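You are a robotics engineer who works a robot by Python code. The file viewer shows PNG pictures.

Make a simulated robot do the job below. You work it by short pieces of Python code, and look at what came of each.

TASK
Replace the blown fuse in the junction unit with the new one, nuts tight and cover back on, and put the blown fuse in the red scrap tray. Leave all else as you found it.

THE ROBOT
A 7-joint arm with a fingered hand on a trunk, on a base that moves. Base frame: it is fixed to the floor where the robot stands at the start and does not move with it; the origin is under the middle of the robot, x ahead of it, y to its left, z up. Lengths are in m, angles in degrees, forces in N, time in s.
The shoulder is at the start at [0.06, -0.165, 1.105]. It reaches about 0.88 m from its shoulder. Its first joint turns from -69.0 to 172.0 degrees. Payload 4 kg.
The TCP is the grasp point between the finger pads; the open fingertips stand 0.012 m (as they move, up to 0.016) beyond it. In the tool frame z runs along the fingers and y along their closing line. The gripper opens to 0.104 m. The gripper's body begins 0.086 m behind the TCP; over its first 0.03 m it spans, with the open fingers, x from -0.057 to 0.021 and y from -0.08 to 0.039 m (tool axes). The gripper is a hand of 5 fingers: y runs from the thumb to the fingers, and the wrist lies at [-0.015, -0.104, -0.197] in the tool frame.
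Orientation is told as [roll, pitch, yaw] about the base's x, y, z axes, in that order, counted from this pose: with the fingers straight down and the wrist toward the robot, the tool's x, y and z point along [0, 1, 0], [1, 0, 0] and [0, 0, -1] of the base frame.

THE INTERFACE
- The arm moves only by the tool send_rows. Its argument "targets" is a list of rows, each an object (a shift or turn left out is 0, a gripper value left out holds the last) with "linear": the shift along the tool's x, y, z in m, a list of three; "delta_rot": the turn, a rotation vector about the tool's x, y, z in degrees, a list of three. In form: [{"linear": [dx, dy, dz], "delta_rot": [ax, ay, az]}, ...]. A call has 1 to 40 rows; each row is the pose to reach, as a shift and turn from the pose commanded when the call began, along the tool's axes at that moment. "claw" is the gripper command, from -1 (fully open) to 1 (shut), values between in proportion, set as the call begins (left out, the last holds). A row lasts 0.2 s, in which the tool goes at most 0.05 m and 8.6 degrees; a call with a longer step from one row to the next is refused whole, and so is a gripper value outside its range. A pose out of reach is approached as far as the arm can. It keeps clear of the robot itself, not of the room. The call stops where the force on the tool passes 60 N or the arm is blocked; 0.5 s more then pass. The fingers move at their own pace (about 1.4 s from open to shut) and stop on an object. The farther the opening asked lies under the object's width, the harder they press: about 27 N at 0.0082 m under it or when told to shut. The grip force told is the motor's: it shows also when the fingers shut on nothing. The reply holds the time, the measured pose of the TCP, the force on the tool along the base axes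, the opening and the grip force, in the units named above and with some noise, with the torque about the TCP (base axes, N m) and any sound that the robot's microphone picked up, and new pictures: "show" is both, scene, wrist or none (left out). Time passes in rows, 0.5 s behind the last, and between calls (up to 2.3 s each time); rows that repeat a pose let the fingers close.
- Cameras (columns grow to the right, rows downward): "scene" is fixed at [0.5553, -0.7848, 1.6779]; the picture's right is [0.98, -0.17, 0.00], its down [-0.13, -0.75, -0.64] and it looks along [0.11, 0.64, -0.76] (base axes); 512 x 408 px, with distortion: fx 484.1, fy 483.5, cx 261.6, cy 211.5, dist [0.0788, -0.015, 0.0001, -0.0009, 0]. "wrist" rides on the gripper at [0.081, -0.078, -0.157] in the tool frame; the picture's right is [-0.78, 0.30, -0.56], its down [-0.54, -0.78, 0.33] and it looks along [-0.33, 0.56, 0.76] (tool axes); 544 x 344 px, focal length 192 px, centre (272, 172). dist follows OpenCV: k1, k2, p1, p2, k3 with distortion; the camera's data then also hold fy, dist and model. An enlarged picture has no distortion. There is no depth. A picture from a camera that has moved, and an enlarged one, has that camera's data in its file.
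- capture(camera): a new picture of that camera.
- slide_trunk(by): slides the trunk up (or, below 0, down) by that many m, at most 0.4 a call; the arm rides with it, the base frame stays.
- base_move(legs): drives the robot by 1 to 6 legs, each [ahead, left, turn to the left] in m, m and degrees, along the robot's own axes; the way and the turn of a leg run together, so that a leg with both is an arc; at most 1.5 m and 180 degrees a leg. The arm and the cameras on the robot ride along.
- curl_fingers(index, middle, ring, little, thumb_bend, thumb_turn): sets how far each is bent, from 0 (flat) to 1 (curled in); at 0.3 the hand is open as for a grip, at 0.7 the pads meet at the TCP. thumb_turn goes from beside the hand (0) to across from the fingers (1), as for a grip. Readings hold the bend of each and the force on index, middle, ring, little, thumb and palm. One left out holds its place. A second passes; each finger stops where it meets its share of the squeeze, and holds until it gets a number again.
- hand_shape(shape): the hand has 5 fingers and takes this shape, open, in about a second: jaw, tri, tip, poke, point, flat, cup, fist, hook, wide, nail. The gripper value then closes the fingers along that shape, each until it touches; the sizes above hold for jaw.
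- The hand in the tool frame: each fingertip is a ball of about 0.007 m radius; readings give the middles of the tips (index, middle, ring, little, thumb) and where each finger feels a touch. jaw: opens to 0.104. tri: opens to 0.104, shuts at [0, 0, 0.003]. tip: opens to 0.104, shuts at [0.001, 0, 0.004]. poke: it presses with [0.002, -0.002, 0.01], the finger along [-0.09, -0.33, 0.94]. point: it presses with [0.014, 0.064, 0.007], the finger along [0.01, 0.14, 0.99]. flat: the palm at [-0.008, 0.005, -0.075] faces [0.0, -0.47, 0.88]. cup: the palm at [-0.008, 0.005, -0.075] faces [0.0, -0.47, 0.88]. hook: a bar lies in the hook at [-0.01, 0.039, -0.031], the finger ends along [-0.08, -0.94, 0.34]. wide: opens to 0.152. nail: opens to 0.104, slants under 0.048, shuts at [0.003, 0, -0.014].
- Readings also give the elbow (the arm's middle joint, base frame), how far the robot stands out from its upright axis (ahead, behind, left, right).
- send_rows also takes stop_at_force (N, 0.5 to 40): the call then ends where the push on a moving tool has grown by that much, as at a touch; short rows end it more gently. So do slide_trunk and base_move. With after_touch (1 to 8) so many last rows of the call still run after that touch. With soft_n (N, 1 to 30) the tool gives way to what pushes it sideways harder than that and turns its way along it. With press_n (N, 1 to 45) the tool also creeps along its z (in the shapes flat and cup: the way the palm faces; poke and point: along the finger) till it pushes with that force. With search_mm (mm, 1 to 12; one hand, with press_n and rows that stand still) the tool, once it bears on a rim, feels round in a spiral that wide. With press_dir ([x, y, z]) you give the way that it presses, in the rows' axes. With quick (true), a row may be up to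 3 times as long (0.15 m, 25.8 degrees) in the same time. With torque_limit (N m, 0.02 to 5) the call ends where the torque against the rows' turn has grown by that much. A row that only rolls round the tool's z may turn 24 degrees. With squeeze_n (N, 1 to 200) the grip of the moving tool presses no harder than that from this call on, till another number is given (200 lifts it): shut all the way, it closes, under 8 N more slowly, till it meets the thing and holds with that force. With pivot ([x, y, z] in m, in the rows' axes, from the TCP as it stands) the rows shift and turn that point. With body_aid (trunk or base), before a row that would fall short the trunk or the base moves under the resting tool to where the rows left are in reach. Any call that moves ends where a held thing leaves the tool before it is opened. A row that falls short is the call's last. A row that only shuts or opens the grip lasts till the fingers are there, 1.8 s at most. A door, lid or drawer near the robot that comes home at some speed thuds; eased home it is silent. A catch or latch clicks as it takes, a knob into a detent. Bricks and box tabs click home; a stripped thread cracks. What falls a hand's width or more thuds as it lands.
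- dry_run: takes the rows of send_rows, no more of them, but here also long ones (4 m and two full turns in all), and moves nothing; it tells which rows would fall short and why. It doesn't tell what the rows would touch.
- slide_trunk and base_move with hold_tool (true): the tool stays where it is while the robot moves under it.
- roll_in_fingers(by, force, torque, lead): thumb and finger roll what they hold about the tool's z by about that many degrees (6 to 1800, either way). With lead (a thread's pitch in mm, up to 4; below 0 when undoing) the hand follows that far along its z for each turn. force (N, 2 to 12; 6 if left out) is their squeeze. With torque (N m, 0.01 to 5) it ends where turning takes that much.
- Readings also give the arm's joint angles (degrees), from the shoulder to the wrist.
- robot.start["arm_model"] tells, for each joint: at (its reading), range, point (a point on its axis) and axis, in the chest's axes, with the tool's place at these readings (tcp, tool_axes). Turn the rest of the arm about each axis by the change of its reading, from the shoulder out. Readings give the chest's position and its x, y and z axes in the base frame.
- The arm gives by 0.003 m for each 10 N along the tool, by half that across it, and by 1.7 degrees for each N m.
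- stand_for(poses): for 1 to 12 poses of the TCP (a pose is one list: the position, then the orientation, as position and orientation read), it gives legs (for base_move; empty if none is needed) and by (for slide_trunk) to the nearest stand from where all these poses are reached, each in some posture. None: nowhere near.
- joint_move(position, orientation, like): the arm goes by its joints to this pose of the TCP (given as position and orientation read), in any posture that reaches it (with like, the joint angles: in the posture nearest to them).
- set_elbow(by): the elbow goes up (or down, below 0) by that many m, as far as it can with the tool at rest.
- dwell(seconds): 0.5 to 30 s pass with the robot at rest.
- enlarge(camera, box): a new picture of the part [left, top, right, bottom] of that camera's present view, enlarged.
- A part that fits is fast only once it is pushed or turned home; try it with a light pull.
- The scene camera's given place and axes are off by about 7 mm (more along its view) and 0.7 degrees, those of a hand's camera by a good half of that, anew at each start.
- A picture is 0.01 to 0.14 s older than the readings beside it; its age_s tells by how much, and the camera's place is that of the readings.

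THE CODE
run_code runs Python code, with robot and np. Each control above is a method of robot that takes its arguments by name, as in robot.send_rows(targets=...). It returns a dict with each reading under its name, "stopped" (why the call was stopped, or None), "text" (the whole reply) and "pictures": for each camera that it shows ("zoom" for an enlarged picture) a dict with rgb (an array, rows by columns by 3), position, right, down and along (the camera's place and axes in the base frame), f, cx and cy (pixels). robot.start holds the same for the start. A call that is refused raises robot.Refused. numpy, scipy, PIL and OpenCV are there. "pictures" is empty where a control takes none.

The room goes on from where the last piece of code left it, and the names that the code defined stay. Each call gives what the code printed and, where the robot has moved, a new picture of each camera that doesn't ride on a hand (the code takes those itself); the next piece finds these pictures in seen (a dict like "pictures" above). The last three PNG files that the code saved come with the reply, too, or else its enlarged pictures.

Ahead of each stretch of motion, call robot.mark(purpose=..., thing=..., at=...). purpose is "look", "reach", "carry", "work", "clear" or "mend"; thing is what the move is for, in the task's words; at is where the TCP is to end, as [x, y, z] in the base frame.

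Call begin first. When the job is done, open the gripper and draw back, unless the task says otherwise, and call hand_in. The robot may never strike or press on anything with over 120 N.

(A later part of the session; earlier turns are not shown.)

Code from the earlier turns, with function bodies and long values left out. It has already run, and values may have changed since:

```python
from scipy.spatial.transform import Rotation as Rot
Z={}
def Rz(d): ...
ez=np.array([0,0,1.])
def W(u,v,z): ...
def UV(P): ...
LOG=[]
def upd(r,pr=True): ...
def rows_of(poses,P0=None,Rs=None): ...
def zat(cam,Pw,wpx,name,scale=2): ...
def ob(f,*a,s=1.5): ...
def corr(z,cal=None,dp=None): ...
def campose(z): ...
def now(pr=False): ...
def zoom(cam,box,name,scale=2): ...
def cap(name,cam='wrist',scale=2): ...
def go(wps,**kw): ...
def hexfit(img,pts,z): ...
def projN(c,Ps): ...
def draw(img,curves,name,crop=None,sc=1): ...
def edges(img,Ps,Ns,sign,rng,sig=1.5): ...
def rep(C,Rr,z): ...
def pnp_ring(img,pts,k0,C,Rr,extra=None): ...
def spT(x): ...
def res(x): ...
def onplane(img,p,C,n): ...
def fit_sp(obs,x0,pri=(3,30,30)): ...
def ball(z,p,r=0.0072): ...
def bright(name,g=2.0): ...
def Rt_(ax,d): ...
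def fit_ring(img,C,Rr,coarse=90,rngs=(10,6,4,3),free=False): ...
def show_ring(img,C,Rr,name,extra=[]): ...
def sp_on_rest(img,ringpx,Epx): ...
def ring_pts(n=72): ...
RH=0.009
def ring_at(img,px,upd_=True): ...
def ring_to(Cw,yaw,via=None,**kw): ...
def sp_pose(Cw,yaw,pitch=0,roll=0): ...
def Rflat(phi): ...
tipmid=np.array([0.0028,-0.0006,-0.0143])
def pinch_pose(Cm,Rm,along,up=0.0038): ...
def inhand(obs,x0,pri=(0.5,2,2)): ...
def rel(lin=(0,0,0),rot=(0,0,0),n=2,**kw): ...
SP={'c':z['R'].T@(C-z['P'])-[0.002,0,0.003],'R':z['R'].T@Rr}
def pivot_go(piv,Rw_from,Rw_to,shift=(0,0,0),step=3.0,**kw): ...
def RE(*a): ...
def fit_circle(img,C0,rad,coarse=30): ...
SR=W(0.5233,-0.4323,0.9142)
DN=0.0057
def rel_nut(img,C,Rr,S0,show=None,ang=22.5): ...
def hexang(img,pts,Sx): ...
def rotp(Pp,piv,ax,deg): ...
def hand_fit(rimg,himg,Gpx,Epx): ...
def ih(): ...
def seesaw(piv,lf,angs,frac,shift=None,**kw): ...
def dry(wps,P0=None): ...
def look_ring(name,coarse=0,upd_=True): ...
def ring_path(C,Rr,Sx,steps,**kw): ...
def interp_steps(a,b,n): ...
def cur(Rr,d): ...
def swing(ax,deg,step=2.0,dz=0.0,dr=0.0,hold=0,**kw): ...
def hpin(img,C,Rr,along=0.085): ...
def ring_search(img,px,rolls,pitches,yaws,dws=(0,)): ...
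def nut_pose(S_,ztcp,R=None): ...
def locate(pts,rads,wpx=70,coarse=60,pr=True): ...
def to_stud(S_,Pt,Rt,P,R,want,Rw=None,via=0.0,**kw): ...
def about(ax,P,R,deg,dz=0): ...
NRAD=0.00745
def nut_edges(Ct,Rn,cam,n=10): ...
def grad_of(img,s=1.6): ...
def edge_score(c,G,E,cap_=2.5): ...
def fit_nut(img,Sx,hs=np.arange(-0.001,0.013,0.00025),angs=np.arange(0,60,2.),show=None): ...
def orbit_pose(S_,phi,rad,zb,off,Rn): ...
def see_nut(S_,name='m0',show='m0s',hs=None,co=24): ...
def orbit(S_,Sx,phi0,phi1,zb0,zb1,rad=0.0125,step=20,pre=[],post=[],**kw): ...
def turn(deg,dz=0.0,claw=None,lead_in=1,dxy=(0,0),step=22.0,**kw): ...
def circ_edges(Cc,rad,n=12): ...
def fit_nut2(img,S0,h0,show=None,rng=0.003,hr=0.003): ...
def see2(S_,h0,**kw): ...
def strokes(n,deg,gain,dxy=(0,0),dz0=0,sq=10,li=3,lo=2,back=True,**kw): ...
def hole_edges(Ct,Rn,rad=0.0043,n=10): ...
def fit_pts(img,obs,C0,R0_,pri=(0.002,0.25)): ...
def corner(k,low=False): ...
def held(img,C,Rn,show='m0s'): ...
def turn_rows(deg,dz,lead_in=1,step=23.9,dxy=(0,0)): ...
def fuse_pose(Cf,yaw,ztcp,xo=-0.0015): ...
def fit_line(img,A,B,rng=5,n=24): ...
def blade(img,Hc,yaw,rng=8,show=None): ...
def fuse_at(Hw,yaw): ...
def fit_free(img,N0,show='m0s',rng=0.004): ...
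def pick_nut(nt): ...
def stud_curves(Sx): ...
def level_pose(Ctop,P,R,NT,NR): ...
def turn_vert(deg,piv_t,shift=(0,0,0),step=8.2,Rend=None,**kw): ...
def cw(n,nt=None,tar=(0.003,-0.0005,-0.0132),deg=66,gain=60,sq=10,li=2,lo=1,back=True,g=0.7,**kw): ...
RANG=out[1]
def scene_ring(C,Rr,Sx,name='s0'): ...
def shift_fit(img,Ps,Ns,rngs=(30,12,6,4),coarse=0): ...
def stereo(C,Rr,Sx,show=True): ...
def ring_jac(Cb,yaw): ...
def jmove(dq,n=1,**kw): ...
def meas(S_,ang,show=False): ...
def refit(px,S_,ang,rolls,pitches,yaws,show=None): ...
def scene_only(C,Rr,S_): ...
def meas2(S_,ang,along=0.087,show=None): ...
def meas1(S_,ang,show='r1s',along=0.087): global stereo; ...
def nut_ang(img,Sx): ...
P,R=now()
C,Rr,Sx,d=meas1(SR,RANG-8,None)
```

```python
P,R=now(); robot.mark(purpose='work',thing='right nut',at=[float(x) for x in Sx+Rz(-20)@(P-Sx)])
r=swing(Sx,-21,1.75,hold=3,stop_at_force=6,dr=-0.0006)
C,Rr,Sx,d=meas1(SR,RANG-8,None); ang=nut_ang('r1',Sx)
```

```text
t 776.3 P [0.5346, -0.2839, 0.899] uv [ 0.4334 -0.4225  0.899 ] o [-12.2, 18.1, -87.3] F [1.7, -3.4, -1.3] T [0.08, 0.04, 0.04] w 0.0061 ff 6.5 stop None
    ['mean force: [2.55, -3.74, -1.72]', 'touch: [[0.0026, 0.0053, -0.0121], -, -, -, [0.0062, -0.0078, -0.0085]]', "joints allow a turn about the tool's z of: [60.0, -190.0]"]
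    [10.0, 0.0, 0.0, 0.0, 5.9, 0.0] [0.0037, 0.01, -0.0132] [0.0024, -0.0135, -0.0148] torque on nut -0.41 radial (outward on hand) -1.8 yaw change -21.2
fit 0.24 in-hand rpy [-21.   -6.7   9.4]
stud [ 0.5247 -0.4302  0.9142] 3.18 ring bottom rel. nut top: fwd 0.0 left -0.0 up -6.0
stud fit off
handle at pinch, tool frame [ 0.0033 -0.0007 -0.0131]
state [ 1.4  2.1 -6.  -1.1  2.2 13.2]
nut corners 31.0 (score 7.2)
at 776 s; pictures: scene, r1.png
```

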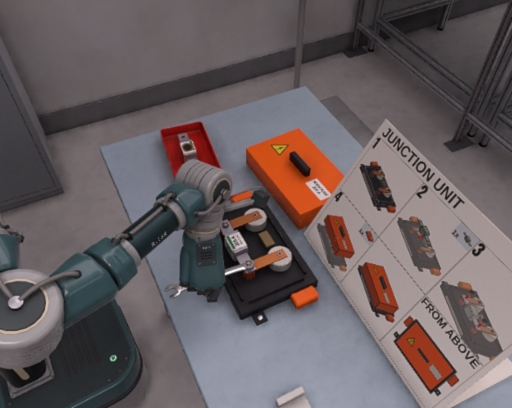

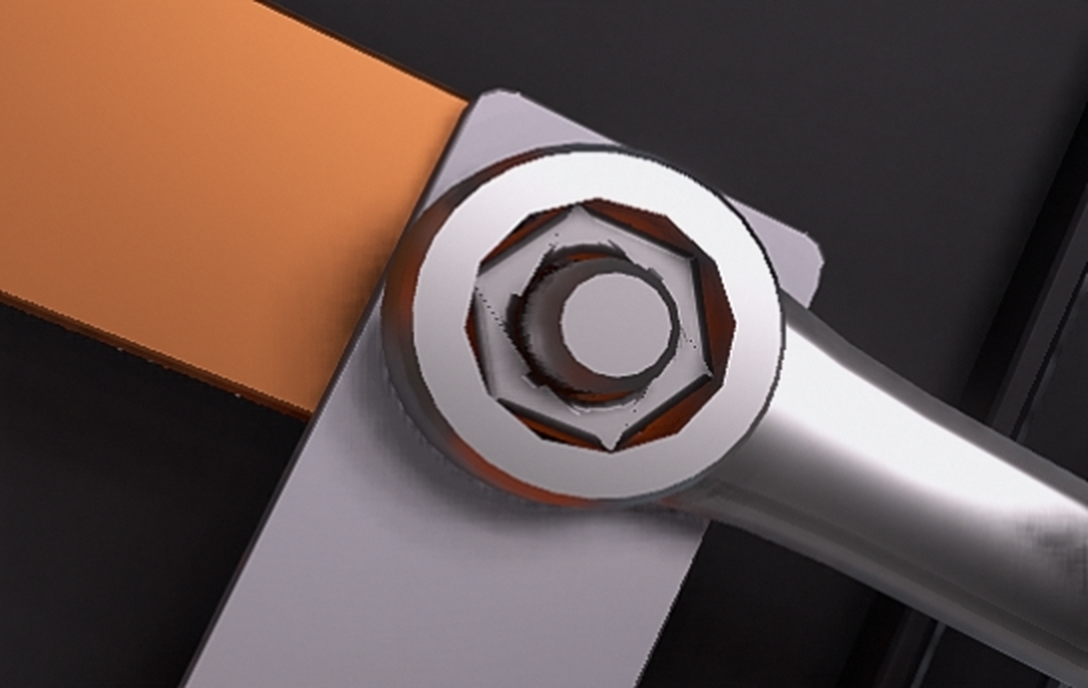

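```python
for i,l in enumerate(LOG):
    if 96<l['clock']<100 or 126<l['clock']<131 or 171<l['clock']<262: print(i,l['clock'],l.get('shape'),l['position'][2],l['orientation'][2],l['wrist_force'],l['torque'][2],l['gripper_width'],l['finger forces'][0],l['finger forces'][4],(l['stopped'] or '')[:40],{k:v for k,v in l.items() if k in ('mean force',) or 'roll' in k or 'sound' in k})
```

```text
50 96.1 nail 0.8971 -8.4 [-0.2, -0.1, 0.9] -0.04 0.0072 7.7 9.0  {}
51 98.0 nail 0.8968 1.4 [-0.5, -4.1, -0.4] -0.01 0.0056 14.8 16.9  {}
52 99.5 nail 0.897 15.3 [-0.9, 0.0, -0.4] -0.04 0.0057 15.2 12.9  {}
69 126.8 nail 0.8961 -64.1 [-0.2, 0.4, -0.7] -0.01 0.006 14.0 15.2  {}
70 128.6 nail 0.8986 -55.3 [2.8, 2.3, 0.2] 0.01 0.0059 16.5 15.7 stopped in row 6: the force on the tool  {}
71 129.9 nail 0.897 -42.5 [-0.7, -0.3, 0.0] -0.01 0.0059 15.0 16.5  {'mean force': [-0.65, -0.65, -0.52]}
93 171.6 nail 0.8963 16.4 [0.4, -0.4, -0.9] 0.02 0.026 0.1 0.0  {}
94 185.1 nail 0.9045 102.1 [1.0, 1.5, 0.2] -0.03 0.0023 2.5 1.3 the grip shut on nothing {'mean force': [0.06, 1.68, 0.18], 'fingers rolled': -63.0}
95 188.2 nail 0.913 16.3 [0.3, 0.1, 0.1] 0.0 0.0253 0.1 0.0  {}
96 189.2 nail 0.9271 16.8 [0.4, -0.3, 0.2] 0.03 0.0253 0.0 0.0  {}
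97 190.8 poke 0.9272 16.8 [-0.2, -0.8, 0.6] -0.02 0.0 0.0 0.1  {}
98 194.7 poke 0.9158 16.3 [0.0, 0.0, -0.1] -0.02 0.0 0.1 0.0  {}
99 199.2 poke 0.9138 16.5 [-0.5, -1.1, 0.3] -0.02 0.0 1.4 0.0  {}
100 203.2 poke 0.9135 15.6 [0.0, 0.0, -0.2] 0.0 0.0 0.0 0.1 stopped in row 17: the force on the tool {}
101 205.5 poke 0.9303 -46.1 [0.6, -0.2, -0.6] 0.02 0.0 0.1 0.0  {}
102 206.4 tip 0.9303 -45.9 [-0.3, -0.9, 0.3] -0.04 0.0952 0.1 0.1  {}
103 208.8 tip 0.9303 -45.9 [1.1, 0.0, 0.1] -0.01 0.0226 0.1 0.0  {'mean force': [0.1, -0.12, 0.26]}
104 210.6 tip 0.9141 -46.4 [-0.3, 0.1, 1.9] -0.04 0.0229 0.0 1.7 stopped in row 5: the force on the tool  {}
105 212.0 tip 0.9164 -46.4 [-1.7, 1.6, 4.8] -0.02 0.0043 4.7 6.0  {'mean force': [-0.43, 0.58, 2.77]}
106 214.1 tip 0.9172 13.9 [-1.8, 4.4, 5.5] 0.03 0.0018 16.2 16.3  {'mean force': [-1.57, 3.22, 5.91]}
107 217.0 tip 0.9272 13.9 [0.2, 0.0, 0.3] 0.02 0.0316 0.1 0.0  {}
108 217.9 nail 0.927 13.9 [0.2, 0.2, 1.0] 0.01 0.0913 0.0 0.1  {}
109 220.5 nail 0.9047 -49.1 [-1.1, 0.0, -0.3] 0.03 0.022 0.0 0.6  {}
110 222.6 nail 0.8959 -25.1 [0.4, -0.6, 1.0] 0.04 0.022 0.8 0.7  {}
111 223.3 nail 0.8959 -24.7 [2.3, -1.3, 2.6] -0.03 0.0159 3.6 0.0  {}
112 226.1 nail 0.8944 55.3 [-0.2, -1.8, 2.6] 0.01 0.0113 7.8 9.5  {'mean force': [-0.42, -1.35, 2.55]}
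113 227.6 nail 0.8937 55.1 [-0.3, -0.3, 1.2] 0.0 0.0227 1.1 0.0  {'mean force': [-0.31, -0.58, 1.64]}
114 229.1 nail 0.8955 -26.0 [0.0, 0.5, 0.3] -0.02 0.0201 0.2 0.1  {}
115 231.1 nail 0.8954 64.2 [-0.9, -0.3, 1.3] -0.04 0.0093 6.5 7.8  {}
116 232.8 nail 0.895 -26.0 [-0.3, 0.6, 0.1] -0.02 0.0217 0.0 0.1  {}
117 234.7 nail 0.8946 64.2 [-1.0, 1.5, -1.4] -0.01 0.0088 7.8 7.6  {}
118 236.4 nail 0.8942 -26.1 [0.2, -0.1, -0.1] -0.01 0.0218 0.1 0.0  {}
119 238.3 nail 0.8955 64.6 [-0.2, 0.0, 0.3] -0.03 0.0085 8.2 9.6  {}
120 240.0 nail 0.896 -25.8 [-0.3, 0.5, 0.1] 0.0 0.0213 0.1 0.0  {}
121 241.9 nail 0.897 64.2 [0.6, 1.7, 0.6] -0.03 0.0087 8.8 7.8  {}
122 243.6 nail 0.8975 -25.5 [0.2, 0.1, 0.9] -0.02 0.0217 0.0 0.0  {}
123 245.1 nail 0.8968 -25.7 [0.0, 0.4, 0.0] -0.01 0.0217 0.1 0.0  {}
124 247.1 nail 0.8968 77.8 [3.8, 0.4, -0.1] -0.22 0.0086 16.8 6.6  {}
125 249.2 nail 0.898 -25.8 [0.0, -0.4, -0.6] 0.01 0.0209 0.0 0.0  {}
126 251.1 nail 0.8982 78.0 [3.0, -1.0, 0.1] -0.22 0.0072 15.9 7.7  {}
127 252.9 nail 0.8954 -25.7 [0.0, 0.0, -0.3] 0.02 0.0222 0.0 0.0  {}
128 254.7 nail 0.8975 78.1 [3.5, 0.7, 1.4] -0.2 0.0079 14.7 5.6  {}
129 256.4 nail 0.8973 -25.7 [-0.6, -0.7, -1.1] 0.0 0.0203 0.0 0.0  {}
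130 258.2 nail 0.899 78.3 [2.5, 0.7, 0.9] -0.11 0.0075 11.4 6.5  {}
131 259.9 nail 0.9001 -25.9 [-0.4, 1.0, 0.0] 0.02 0.0211 0.0 0.0  {}
132 261.6 nail 0.8983 78.3 [2.4, -1.0, -0.1] -0.18 0.0085 14.3 7.4  {}
at 776 s; pictures: none, as the robot has not moved
```

```python
for i,l in enumerate(LOG):
    if 262<=l['clock']<452 and (l['finger forces'][0]>2 or l['stopped']): print(i,l['clock'],round(UV(np.array(l['position']))[1],2),l['position'][2],l['orientation'][2],l['torque'][2],l['gripper_width'],l['finger forces'][0],l['finger forces'][4],(l['stopped'] or '')[:20])
print(set(k for l in LOG for k in l))
```

```text
134 265.1 -0.43 0.8993 78.3 -0.05 0.0082 10.4 8.7 
136 268.7 -0.43 0.8994 67.4 -0.01 0.0079 8.4 8.6 
138 272.4 -0.43 0.8978 67.5 0.02 0.0069 12.6 9.0 
140 275.9 -0.43 0.898 67.3 -0.02 0.0075 7.5 8.6 
142 279.6 -0.43 0.8992 67.5 -0.05 0.0079 7.4 9.3 
144 283.4 -0.43 0.8976 67.4 0.04 0.0068 10.6 7.9 
146 287.3 -0.43 0.9012 67.6 -0.05 0.0081 7.5 9.0 
148 290.6 -0.43 0.9005 67.4 0.01 0.0078 7.4 8.2 
150 294.3 -0.43 0.9001 67.5 -0.04 0.0073 8.5 6.7 
152 298.1 -0.43 0.9011 67.4 0.03 0.0076 8.0 9.3 
154 301.8 -0.43 0.9021 67.5 0.01 0.0089 7.5 9.6 
156 305.5 -0.43 0.9027 67.5 0.0 0.0089 7.5 8.4 
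158 309.1 -0.43 0.9026 67.6 -0.03 0.0079 7.3 10.2 
160 313.0 -0.43 0.9031 78.3 -0.06 0.0072 10.2 10.4 
162 317.1 -0.43 0.9027 78.2 -0.08 0.0076 9.8 10.7 
164 321.0 -0.43 0.9036 78.2 -0.21 0.007 19.3 16.3 
166 325.8 -0.43 0.9026 78.5 -0.04 0.0082 8.2 9.5 
168 329.8 -0.43 0.9026 78.6 -0.03 0.0075 11.0 10.4 
170 333.0 -0.43 0.9016 -25.6 -0.02 0.0096 5.8 4.1 
171 334.4 -0.43 0.9187 -25.5 -0.03 0.0079 5.5 5.5 
172 337.0 -0.44 0.8561 -9.9 -0.01 0.0079 5.4 5.4 
173 338.9 -0.44 0.8464 -9.8 0.02 0.0079 5.4 5.8 stopped in row 6: th
177 346.8 -0.32 0.8974 56.3 0.0 0.0091 7.6 7.4 
179 350.5 -0.32 0.8975 56.3 0.01 0.0084 8.9 7.9 
181 354.1 -0.32 0.8963 56.3 0.0 0.0081 7.9 6.2 
183 357.7 -0.32 0.8984 56.4 -0.04 0.009 7.6 8.3 
185 361.4 -0.32 0.8966 56.3 -0.03 0.0083 7.4 7.6 
187 365.0 -0.32 0.8975 56.4 -0.02 0.0076 8.5 7.5 
189 368.4 -0.32 0.8971 45.4 -0.02 0.0081 7.5 6.3 
191 371.2 -0.32 0.8978 45.4 0.0 0.0083 8.0 5.5 
193 374.0 -0.32 0.8979 45.2 -0.03 0.0087 7.9 6.8 
195 376.9 -0.32 0.8988 45.2 -0.02 0.009 8.0 6.4 
197 379.7 -0.32 0.8981 45.2 -0.03 0.0083 8.5 5.8 
199 383.3 -0.32 0.8971 45.3 0.0 0.008 10.8 7.0 
201 387.0 -0.32 0.8995 45.4 0.01 0.0089 7.7 7.2 
203 389.9 -0.32 0.8989 45.5 0.01 0.009 8.2 7.4 
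205 392.9 -0.32 0.8996 45.5 -0.02 0.0082 8.2 6.2 
207 395.7 -0.33 0.8982 45.2 -0.02 0.0079 10.7 6.1 
209 399.4 -0.32 0.8994 45.4 -0.03 0.0084 8.5 6.1 
211 402.4 -0.32 0.9 45.5 -0.01 0.0078 8.2 7.3 
213 405.3 -0.32 0.8994 45.3 -0.02 0.0081 8.3 8.3 
215 408.2 -0.33 0.8969 45.1 0.0 0.0079 9.2 7.4 
217 411.1 -0.32 0.9001 45.2 -0.07 0.0086 8.0 7.6 
219 414.1 -0.32 0.9 45.5 -0.02 0.0077 8.6 7.2 
221 417.0 -0.32 0.9005 45.3 0.0 0.008 8.9 6.5 
223 419.9 -0.32 0.8995 45.2 -0.06 0.008 8.6 7.4 
225 422.8 -0.32 0.9006 45.4 -0.03 0.0078 8.6 5.8 
227 425.7 -0.32 0.8994 45.2 -0.01 0.0081 8.6 6.1 
229 428.6 -0.33 0.9 45.3 0.01 0.0081 9.9 8.1 
231 432.2 -0.32 0.9008 45.3 -0.02 0.0071 8.3 7.4 
233 435.1 -0.32 0.9013 45.1 -0.01 0.0085 8.9 4.3 
235 438.7 -0.32 0.9008 45.1 0.01 0.0081 7.2 5.7 
237 441.6 -0.32 0.9018 45.3 0.0 0.0083 6.8 6.0 
238 443.1 -0.32 0.9195 45.2 -0.02 0.0079 5.6 5.8 
239 445.6 -0.33 0.8555 0.3 0.01 0.0063 6.4 6.5 
240 447.6 -0.33 0.8477 0.3 -0.04 0.0063 6.7 7.0 stopped in row 8: th
{'stopped in row 6', 'orientation', 'wrist_force', 'stopped in row 3', 'chest axes', 'chest position', 'stopped in row 2', 'torque', 'touch', 'stands out', 'fingers rolled', 'gripper_width', 'strokes', 'stopped in row 5', 'trunk travel left (down, up)', 'stopped in row 10', 'finger forces', 'bend', 'shape', 'elbow', 'position', 'finger_force', 'clock', 'mean force', 'heard', "joints allow a turn about the tool's z of", 'robot x, y, heading', 'stopped in row 8', 'stopped in row 17', 'stopped in row 11', 'stopped in row 7', 'fingertips', 'stopped', 'joint angles'}
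at 776 s; pictures: none, as the robot has not moved
```

```python
zoom('scene',[330,115,512,260],'c0',2); zoom('scene',[330,240,512,385],'c1',2); zoom('scene',[425,200,512,370],'c2',2)
print([ (l['clock'],l['heard']) for l in LOG if 'heard' in l])
```

```text
[(14.2, 'pop')]
at 776 s; pictures: c0.png, c1.png, c2.png
```

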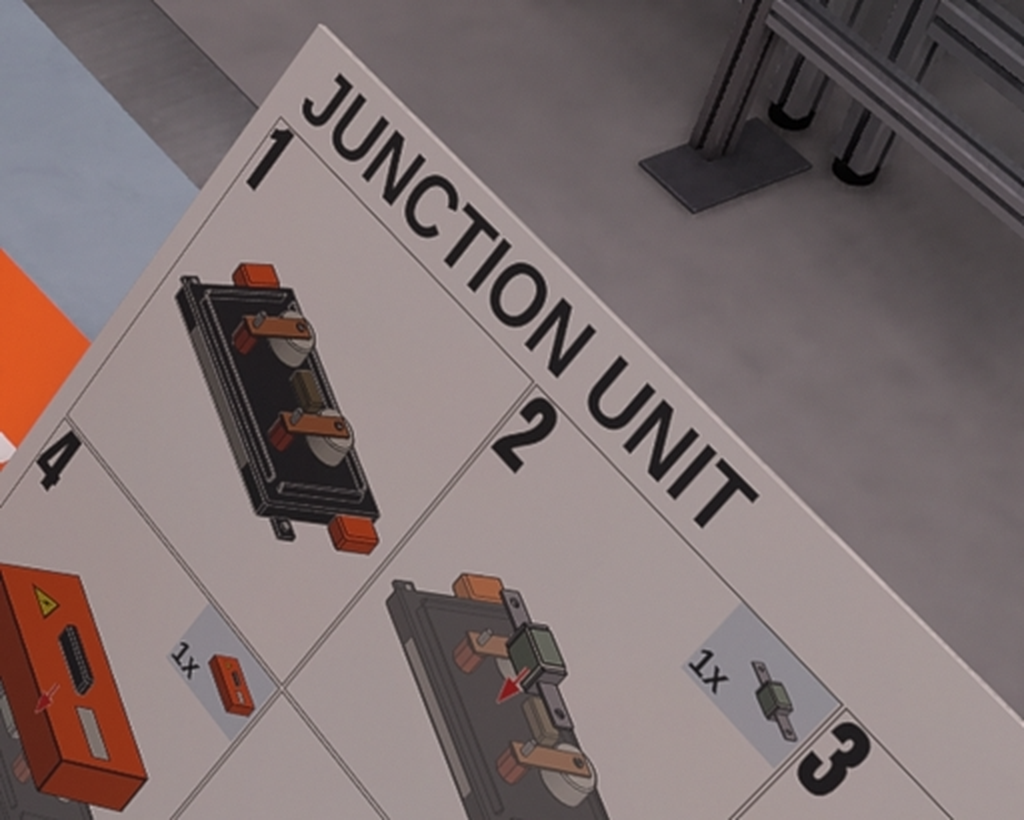

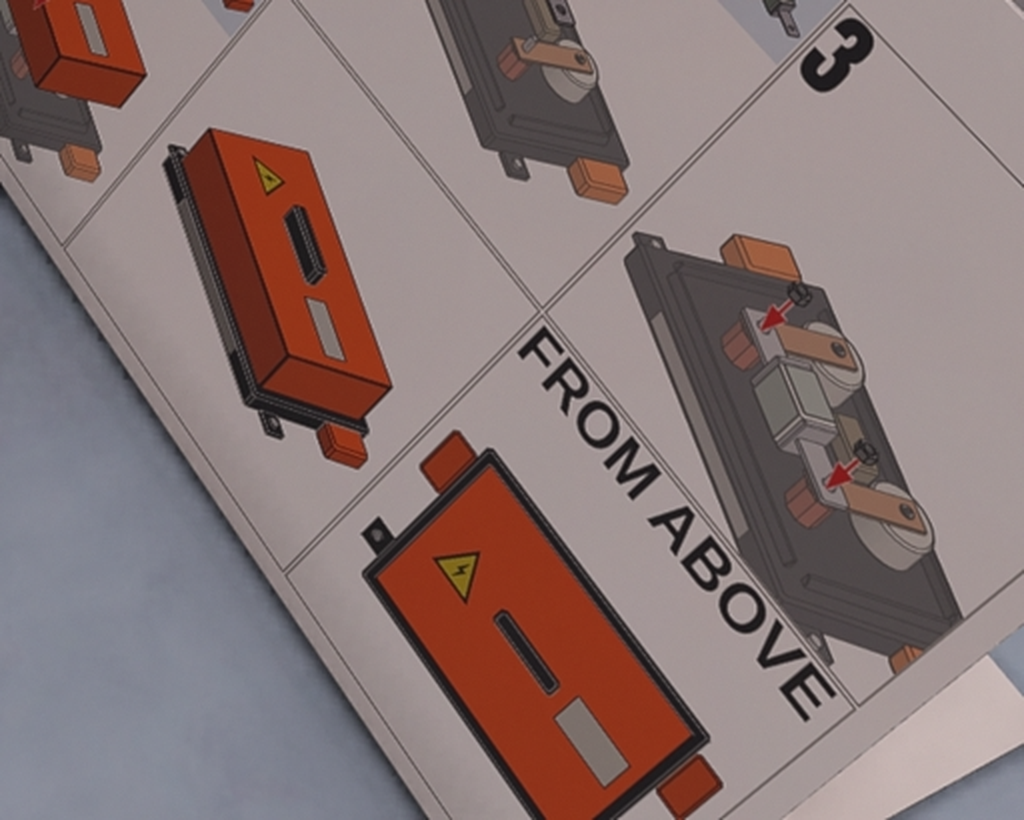

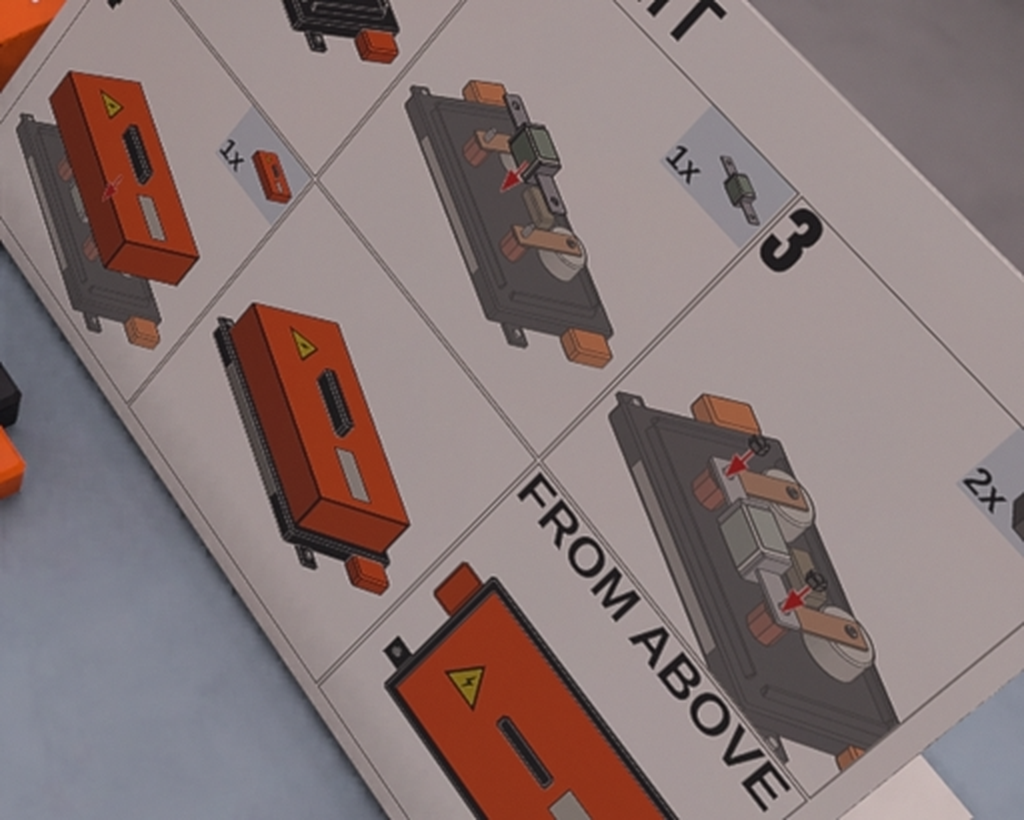

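```python
Sx=W(0.5247,-0.4302,0.9142); nut_ang('r1',Sx)
def meas3(S_,show=None):
    P,R=now(); C0=P+R@SP['c']; R0_=R@SP['R']; Sg=np.array([C0[0],C0[1],S_[2]])
    C,Rr,Sx,d=meas1(Sg if np.linalg.norm((Sg-S_)[:2])<0.004 else S_,0,show); a=nut_ang('r1',Sx); return C,Rr,Sx,d,a
r=swing(Sx,5,1.7,hold=3,stop_at_force=7)
C,Rr,Sx,d,ang=meas3(SR)
```

```text
nut corners 23.5 (score 12.9)
t 777.7 P [0.5356, -0.2907, 0.8988] uv [ 0.4325 -0.4293  0.8988] o [-11.9, 18.4, -82.1] F [-0.8, -0.2, -0.8] T [0.0, 0.01, 0.02] w 0.0059 ff 6.6 stop None
    ['mean force: [-0.34, -0.19, -0.74]', 'touch: [[0.0035, 0.0044, -0.0126], -, -, -, [0.002, -0.0081, -0.0069]]', "joints allow a turn about the tool's z of: [60.0, -180.0]"]
    [7.3, 0.1, 0.1, 0.1, 8.1, 0.0] [0.0039, 0.0099, -0.0124] [0.0024, -0.0135, -0.0148] torque on nut -0.03 radial (outward on hand) 0.4 yaw change 5.2
fit 0.22 in-hand rpy [-21.9  -7.    7.7]
stud [ 0.5232 -0.4317  0.9142] 2.97 ring bottom rel. nut top: fwd -0.1 left -0.1 up -5.6
handle at pinch, tool frame [ 0.0029 -0.0016 -0.0127]
state [-0.1 -0.1 -5.6 -2.1  2.1 16.6]
nut corners 18.5 (score 15.2)
at 778 s; pictures: scene, r1.png
```

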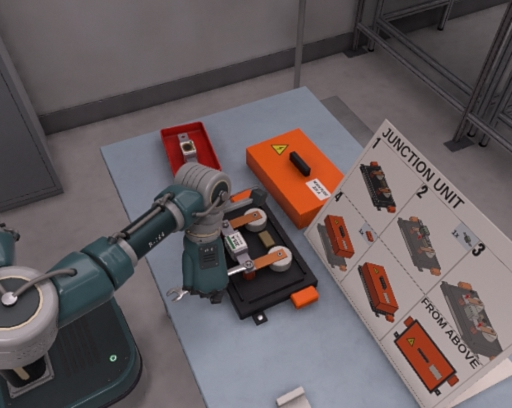

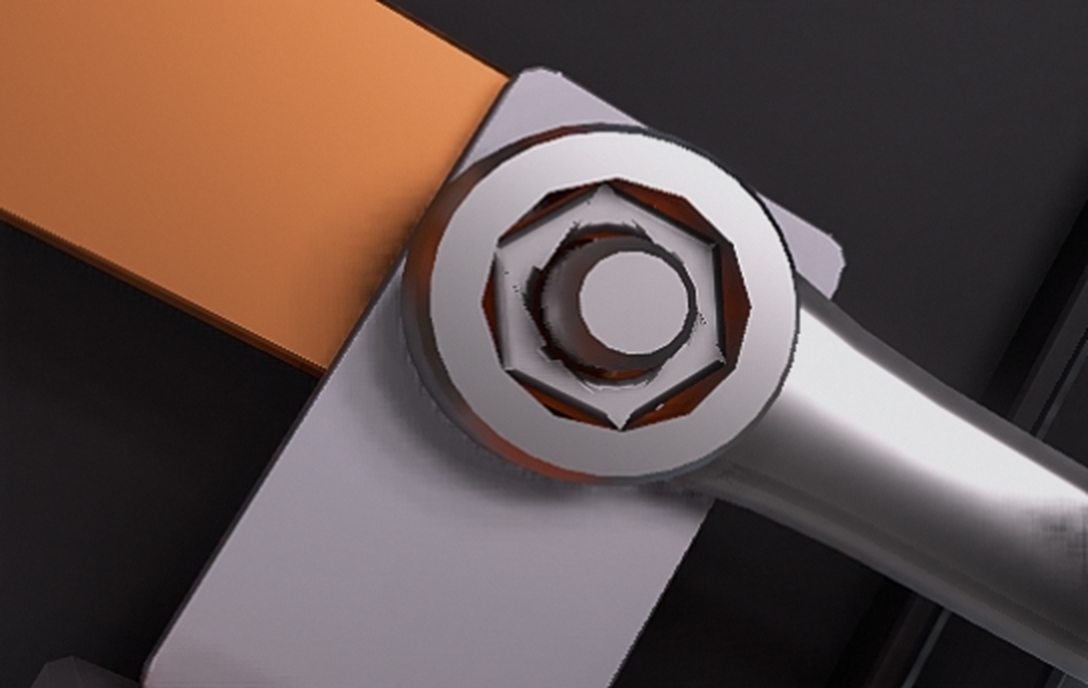

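```python
P,R=now(); robot.mark(purpose='look',thing='right nut',at=[float(x) for x in Sx+Rz(12)@(P-Sx)])
r=swing(Sx,12,2.0,hold=4,stop_at_force=9)
C,Rr,Sx,d,ang=meas3(SR)
```

```text
t 779.9 P [0.5418, -0.3072, 0.8981] uv [ 0.4338 -0.4469  0.8981] o [-12.1, 18.6, -69.9] F [-2.3, 2.6, 0.2] T [0.0, 0.0, -0.03] w 0.0059 ff 7.2 stop None
    ['mean force: [-2.73, 2.19, -0.18]', 'touch: [[0.003, 0.0036, -0.011], -, -, -, [0.0002, -0.0087, -0.0071]]', "joints allow a turn about the tool's z of: [80.0, -60.0]"]
    [6.2, 0.0, 0.0, 0.1, 9.1, 0.0] [0.0039, 0.0099, -0.0124] [0.0023, -0.0142, -0.016] torque on nut 0.32 radial (outward on hand) 1.5 yaw change 12.4
fit 0.23 in-hand rpy [-21.1  -8.    6.8]
stud [ 0.5237 -0.432   0.9142] 2.95 ring bottom rel. nut top: fwd -0.5 left -0.3 up -7.1
handle at pinch, tool frame [ 0.0027 -0.0017 -0.0126]
state [-0.5 -0.3 -7.1 -1.2  1.8 27.5]
nut corners 23.0 (score 14.1)
at 780 s; pictures: scene, r1.png
```

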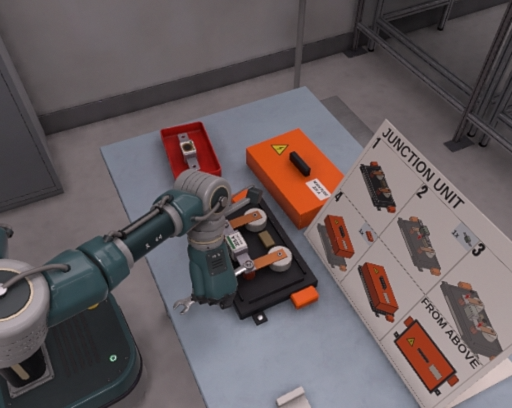

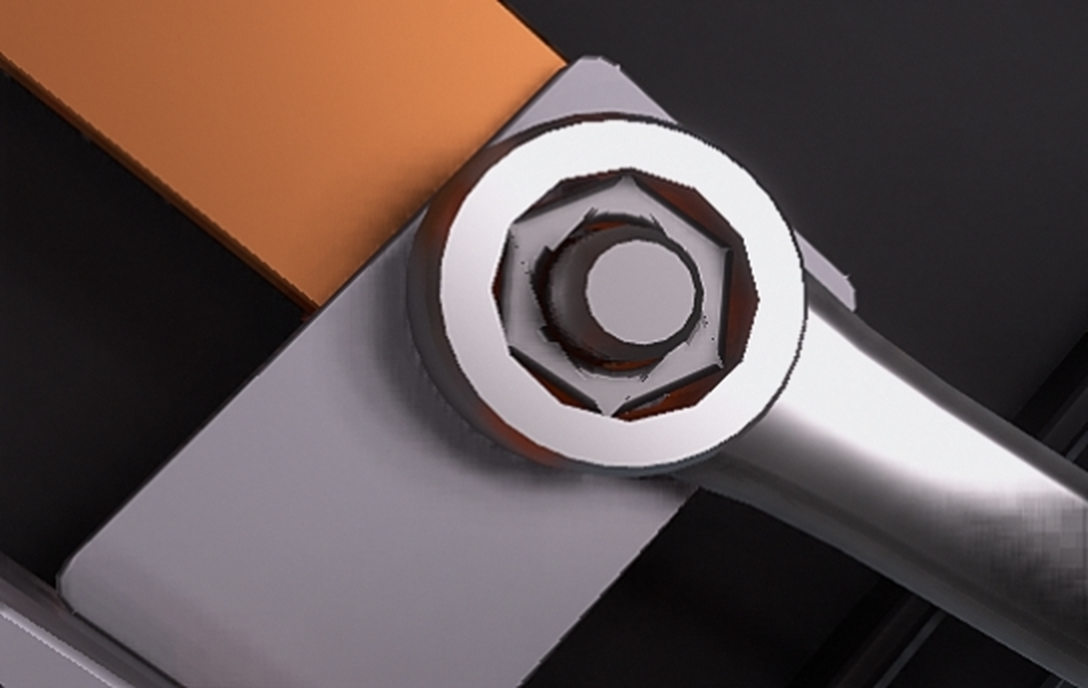

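```python
P,R=now(); robot.mark(purpose='work',thing='right nut',at=[float(x) for x in Sx+Rz(-16.5)@(P-Sx)])
r=swing(Sx,-16.7,2.4,hold=3,stop_at_force=10,dr=0.0003)
C,Rr,Sx,d,ang=meas3(SR)
r=swing(Sx,5.8,2.0,hold=3,stop_at_force=7)
C,Rr,Sx,d,ang=meas3(SR)
```

```text
t 782.1 P [0.5338, -0.2848, 0.8982] uv [ 0.4324 -0.4232  0.8982] o [-11.8, 18.4, -86.6] F [2.1, -4.1, -0.9] T [0.02, 0.03, 0.06] w 0.0069 ff 6.4 stop None
    ['mean force: [1.63, -3.94, -0.31]', 'touch: [[0.0031, 0.0055, -0.0125], -, -, -, [0.0068, -0.0081, -0.008]]', "joints allow a turn about the tool's z of: [60.0, -190.0]"]
    [9.7, 0.0, 0.0, 0.1, 5.3, 0.0] [0.0028, 0.0102, -0.0126] [0.0028, -0.0132, -0.0167] torque on nut -0.44 radial (outward on hand) -0.9 yaw change -16.5
fit 0.22 in-hand rpy [-20.8  -7.2   9.1]
stud [ 0.5228 -0.4332  0.9142] 3.0 ring bottom rel. nut top: fwd 0.2 left 0.2 up -4.0
handle at pinch, tool frame [ 0.0031 -0.0007 -0.0129]
state [ 0.2  0.2 -4.  -0.9  1.3 13.1]
nut corners 17.0 (score 15.4)
t 783.5 P [0.5355, -0.2914, 0.8976] uv [ 0.4322 -0.43    0.8976] o [-11.9, 18.5, -80.9] F [0.2, -0.2, -0.7] T [-0.01, 0.01, -0.01] w 0.0068 ff 6.9 stop None
    ['mean force: [0.29, 0.33, -0.72]', 'touch: [[0.0028, 0.0049, -0.0114], -, -, -, [0.0037, -0.0076, -0.0079]]', "joints allow a turn about the tool's z of: [70.0, -70.0]"]
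    [6.9, 0.0, 0.0, 0.1, 7.7, 0.1] [0.0028, 0.0102, -0.0126] [0.0027, -0.0126, -0.0149] torque on nut 0.03 radial (outward on hand) -0.4 yaw change 6.0
fit 0.23 in-hand rpy [-20.6  -7.    7.4]
stud [ 0.5237 -0.4321  0.9142] 2.97 ring bottom rel. nut top: fwd -0.3 left -0.2 up -6.2
handle at pinch, tool frame [ 0.0029 -0.0013 -0.0135]
state [-0.3 -0.2 -6.2 -0.6  2.4 17.5]
nut corners 17.0 (score 14.9)
at 784 s; pictures: scene, r1.png
```

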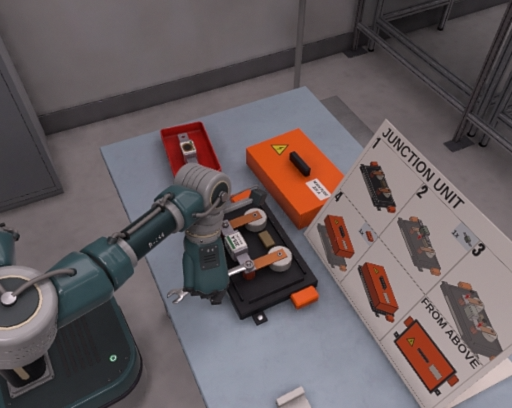

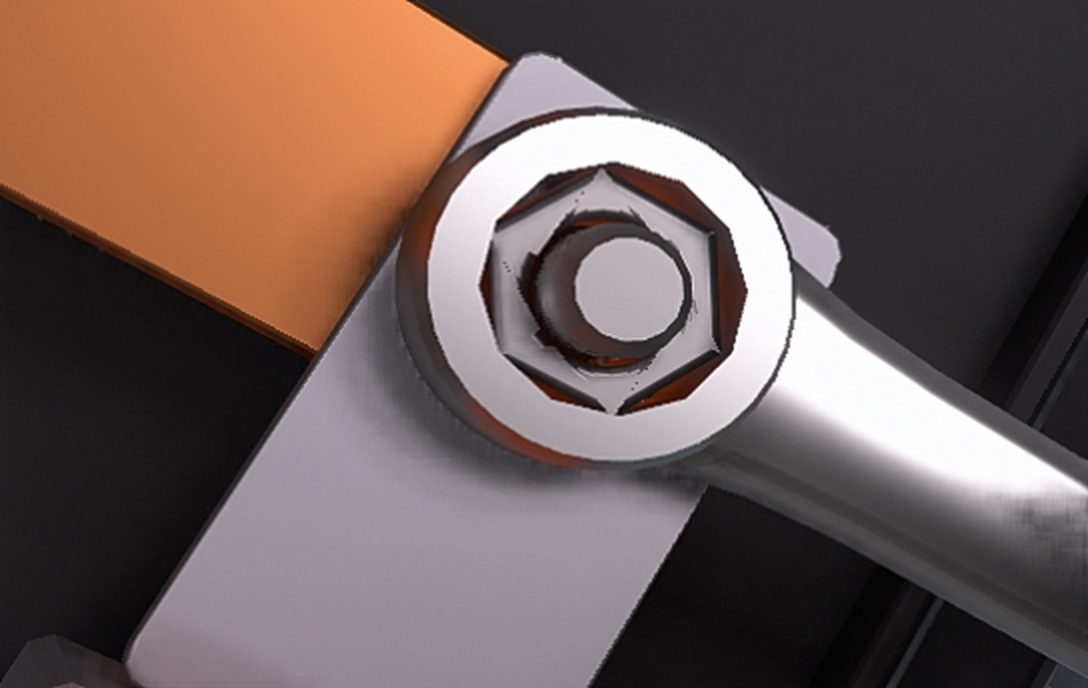

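```python
a=cur(Rr,d)
P,R=now(); robot.mark(purpose='carry',thing='spanner',at=[float(x) for x in P+ez*0.02])
b=[a[0]+0.2,a[1]+0.1,a[2]+9.5,a[3],a[4]-4.5,a[5]-0.3]
r=ring_path(C,Rr,Sx,interp_steps(a,b,4),stop_at_force=3)
C,Rr,Sx,d,ang=meas3(SR)
```

```text
t 784.8 P [0.5369, -0.2916, 0.8989] uv [ 0.4335 -0.4306  0.8989] o [-6.9, 19.3, -79.6] F [0.9, -1.4, -0.7] T [-0.02, 0.02, -0.04] w 0.0048 ff 6.8 stop None
    ['touch: [[-0.0001, 0.0008, -0.0096], -, -, -, [0.009, -0.0037, -0.0115]]', "joints allow a turn about the tool's z of: [60.0, -190.0]"]
    [2.2, 0.0, 0.0, 0.1, 0.3, 0.0] [0.0041, 0.0065, -0.0135] [0.0032, -0.0096, -0.0186]
fit 0.20 in-hand rpy [-19.   -3.9   3.8]
stud [ 0.5241 -0.432   0.9142] 2.97 ring bottom rel. nut top: fwd -0.0 left 0.3 up -5.0
handle at pinch, tool frame [ 0.0031 -0.005  -0.0097]
state [-0.   0.3 -5.   0.7  1.7 14.8]
nut corners 19.0 (score 14.9)
at 785 s; pictures: scene, r1.png
```

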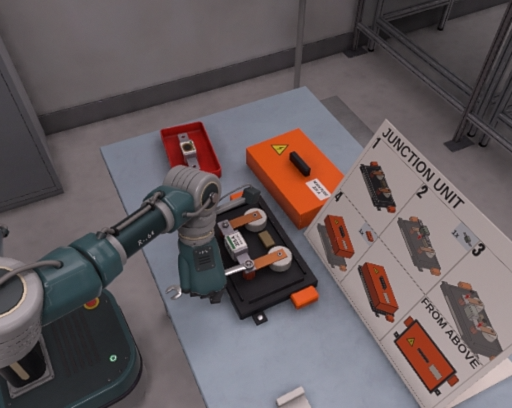

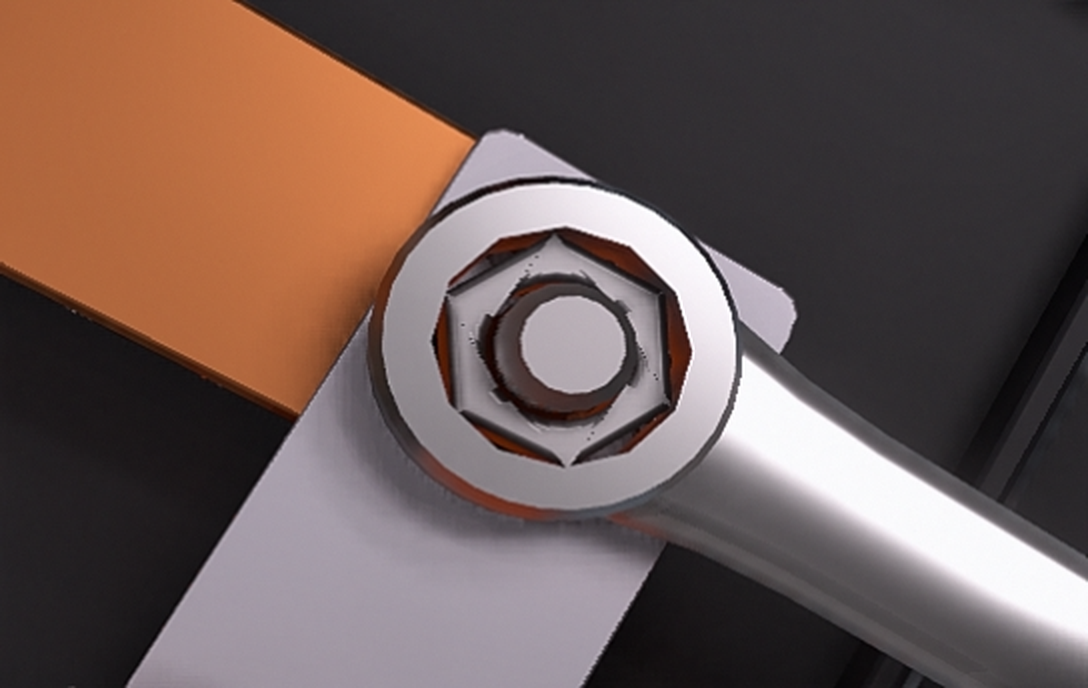

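```python
P,R=now(); zat('wrist',P+R@[0.02,0,-0.012],170,'m0'); zat('scene',SR-[0.05,0.02,0],110,'s0')
```

```text
at 785 s; pictures: m0.png, s0.png
```

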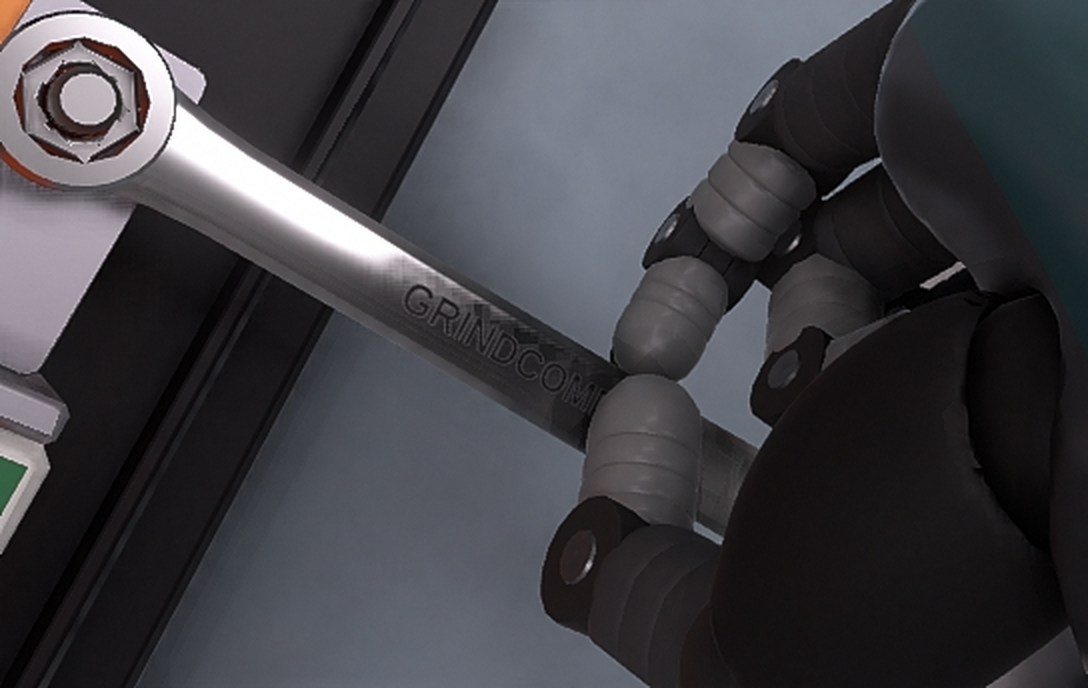

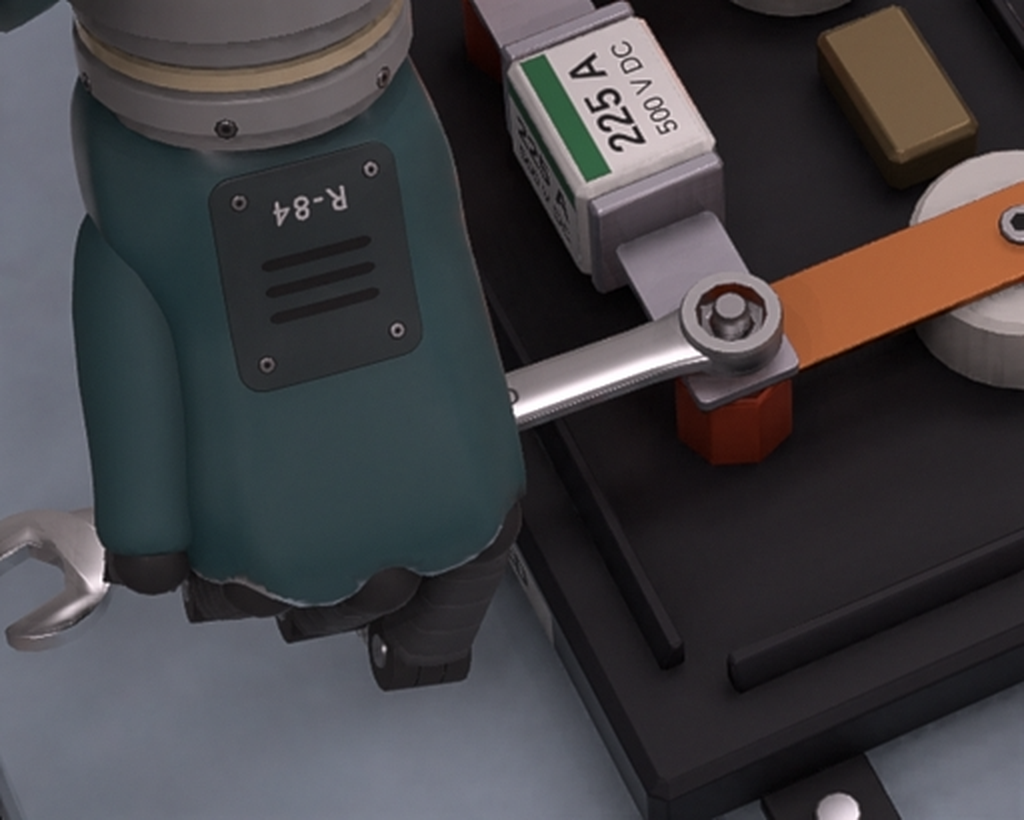

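```python
Rs_=RE(0,-8,16); Cg=SR-[0,0,DN+0.0052]+Rs_@[0,0,RH]
Pg,Rg=pinch_pose(Cg+Rs_@[0,0,-0.0045],Rs_@Rt_('x',1),0.085,0.002)
robot.mark(purpose='mend',thing='spanner',at=[float(x) for x in Pg])
def tip_go(Pg,Rg,ks=(0.12,0.35,0.62,0.86,1.0),arc=0.0,**kw):
    P,R=now(); D=Rot.from_matrix(Rg@R.T).as_rotvec(); t0=P+R@tipmid; t1=Pg+Rg@tipmid; ps=[]
    for k in ks:
        Rk=Rot.from_rotvec(D*k).as_matrix()@R; ps.append((t0+(t1-t0)*k+ez*arc*np.sin(np.pi*k)-Rk@tipmid,Rk))
    r=upd(robot.send_rows(targets=rows_of(ps),**kw)); print('   ',r['finger forces'],r['fingertips'][0],r['fingertips'][4]); return r
r=tip_go(Pg+ez*0.016,Rg,claw=0.5)
P,R=now(); SP.update(c=R.T@(Cg-P),R=R.T@Rs_)
C,Rr,Sx,d=meas2(SR,17,0.085)
zat('wrist',P+R@[0.02,0,-0.0],170,'m0')
```

```text
t 786.3 P [0.5415, -0.2928, 0.8996] uv [ 0.4376 -0.433   0.8996] o [7.9, 0.9, -73.5] F [0.2, 0.0, -0.1] T [0.0, 0.02, 0.0] w 0.0255 ff 0.0 stop None
    ["joints allow a turn about the tool's z of: [40.0, -100.0]"]
    [0.1, 0.0, 0.1, 0.0, 0.1, 0.0] [0.0017, 0.0205, -0.0133] [0.0019, -0.021, -0.015]
fit 0.18 in-hand rpy [-1.2  1.5  2.2]
stud [ 0.5235 -0.4324  0.9142] 2.96 ring bottom rel. nut top: fwd 0.3 left -0.1 up -5.5
stereo: fwd 0.3 left -0.1 up -5.3 rpy -0.5 -6.4 18.4 | depth -0.2 resid 0.0 fits 1.0 0.4
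handle at pinch, tool frame [0.0019 0.0031 0.0014]
at 786 s; pictures: scene, s0.png, s0s.png, m0.png
```

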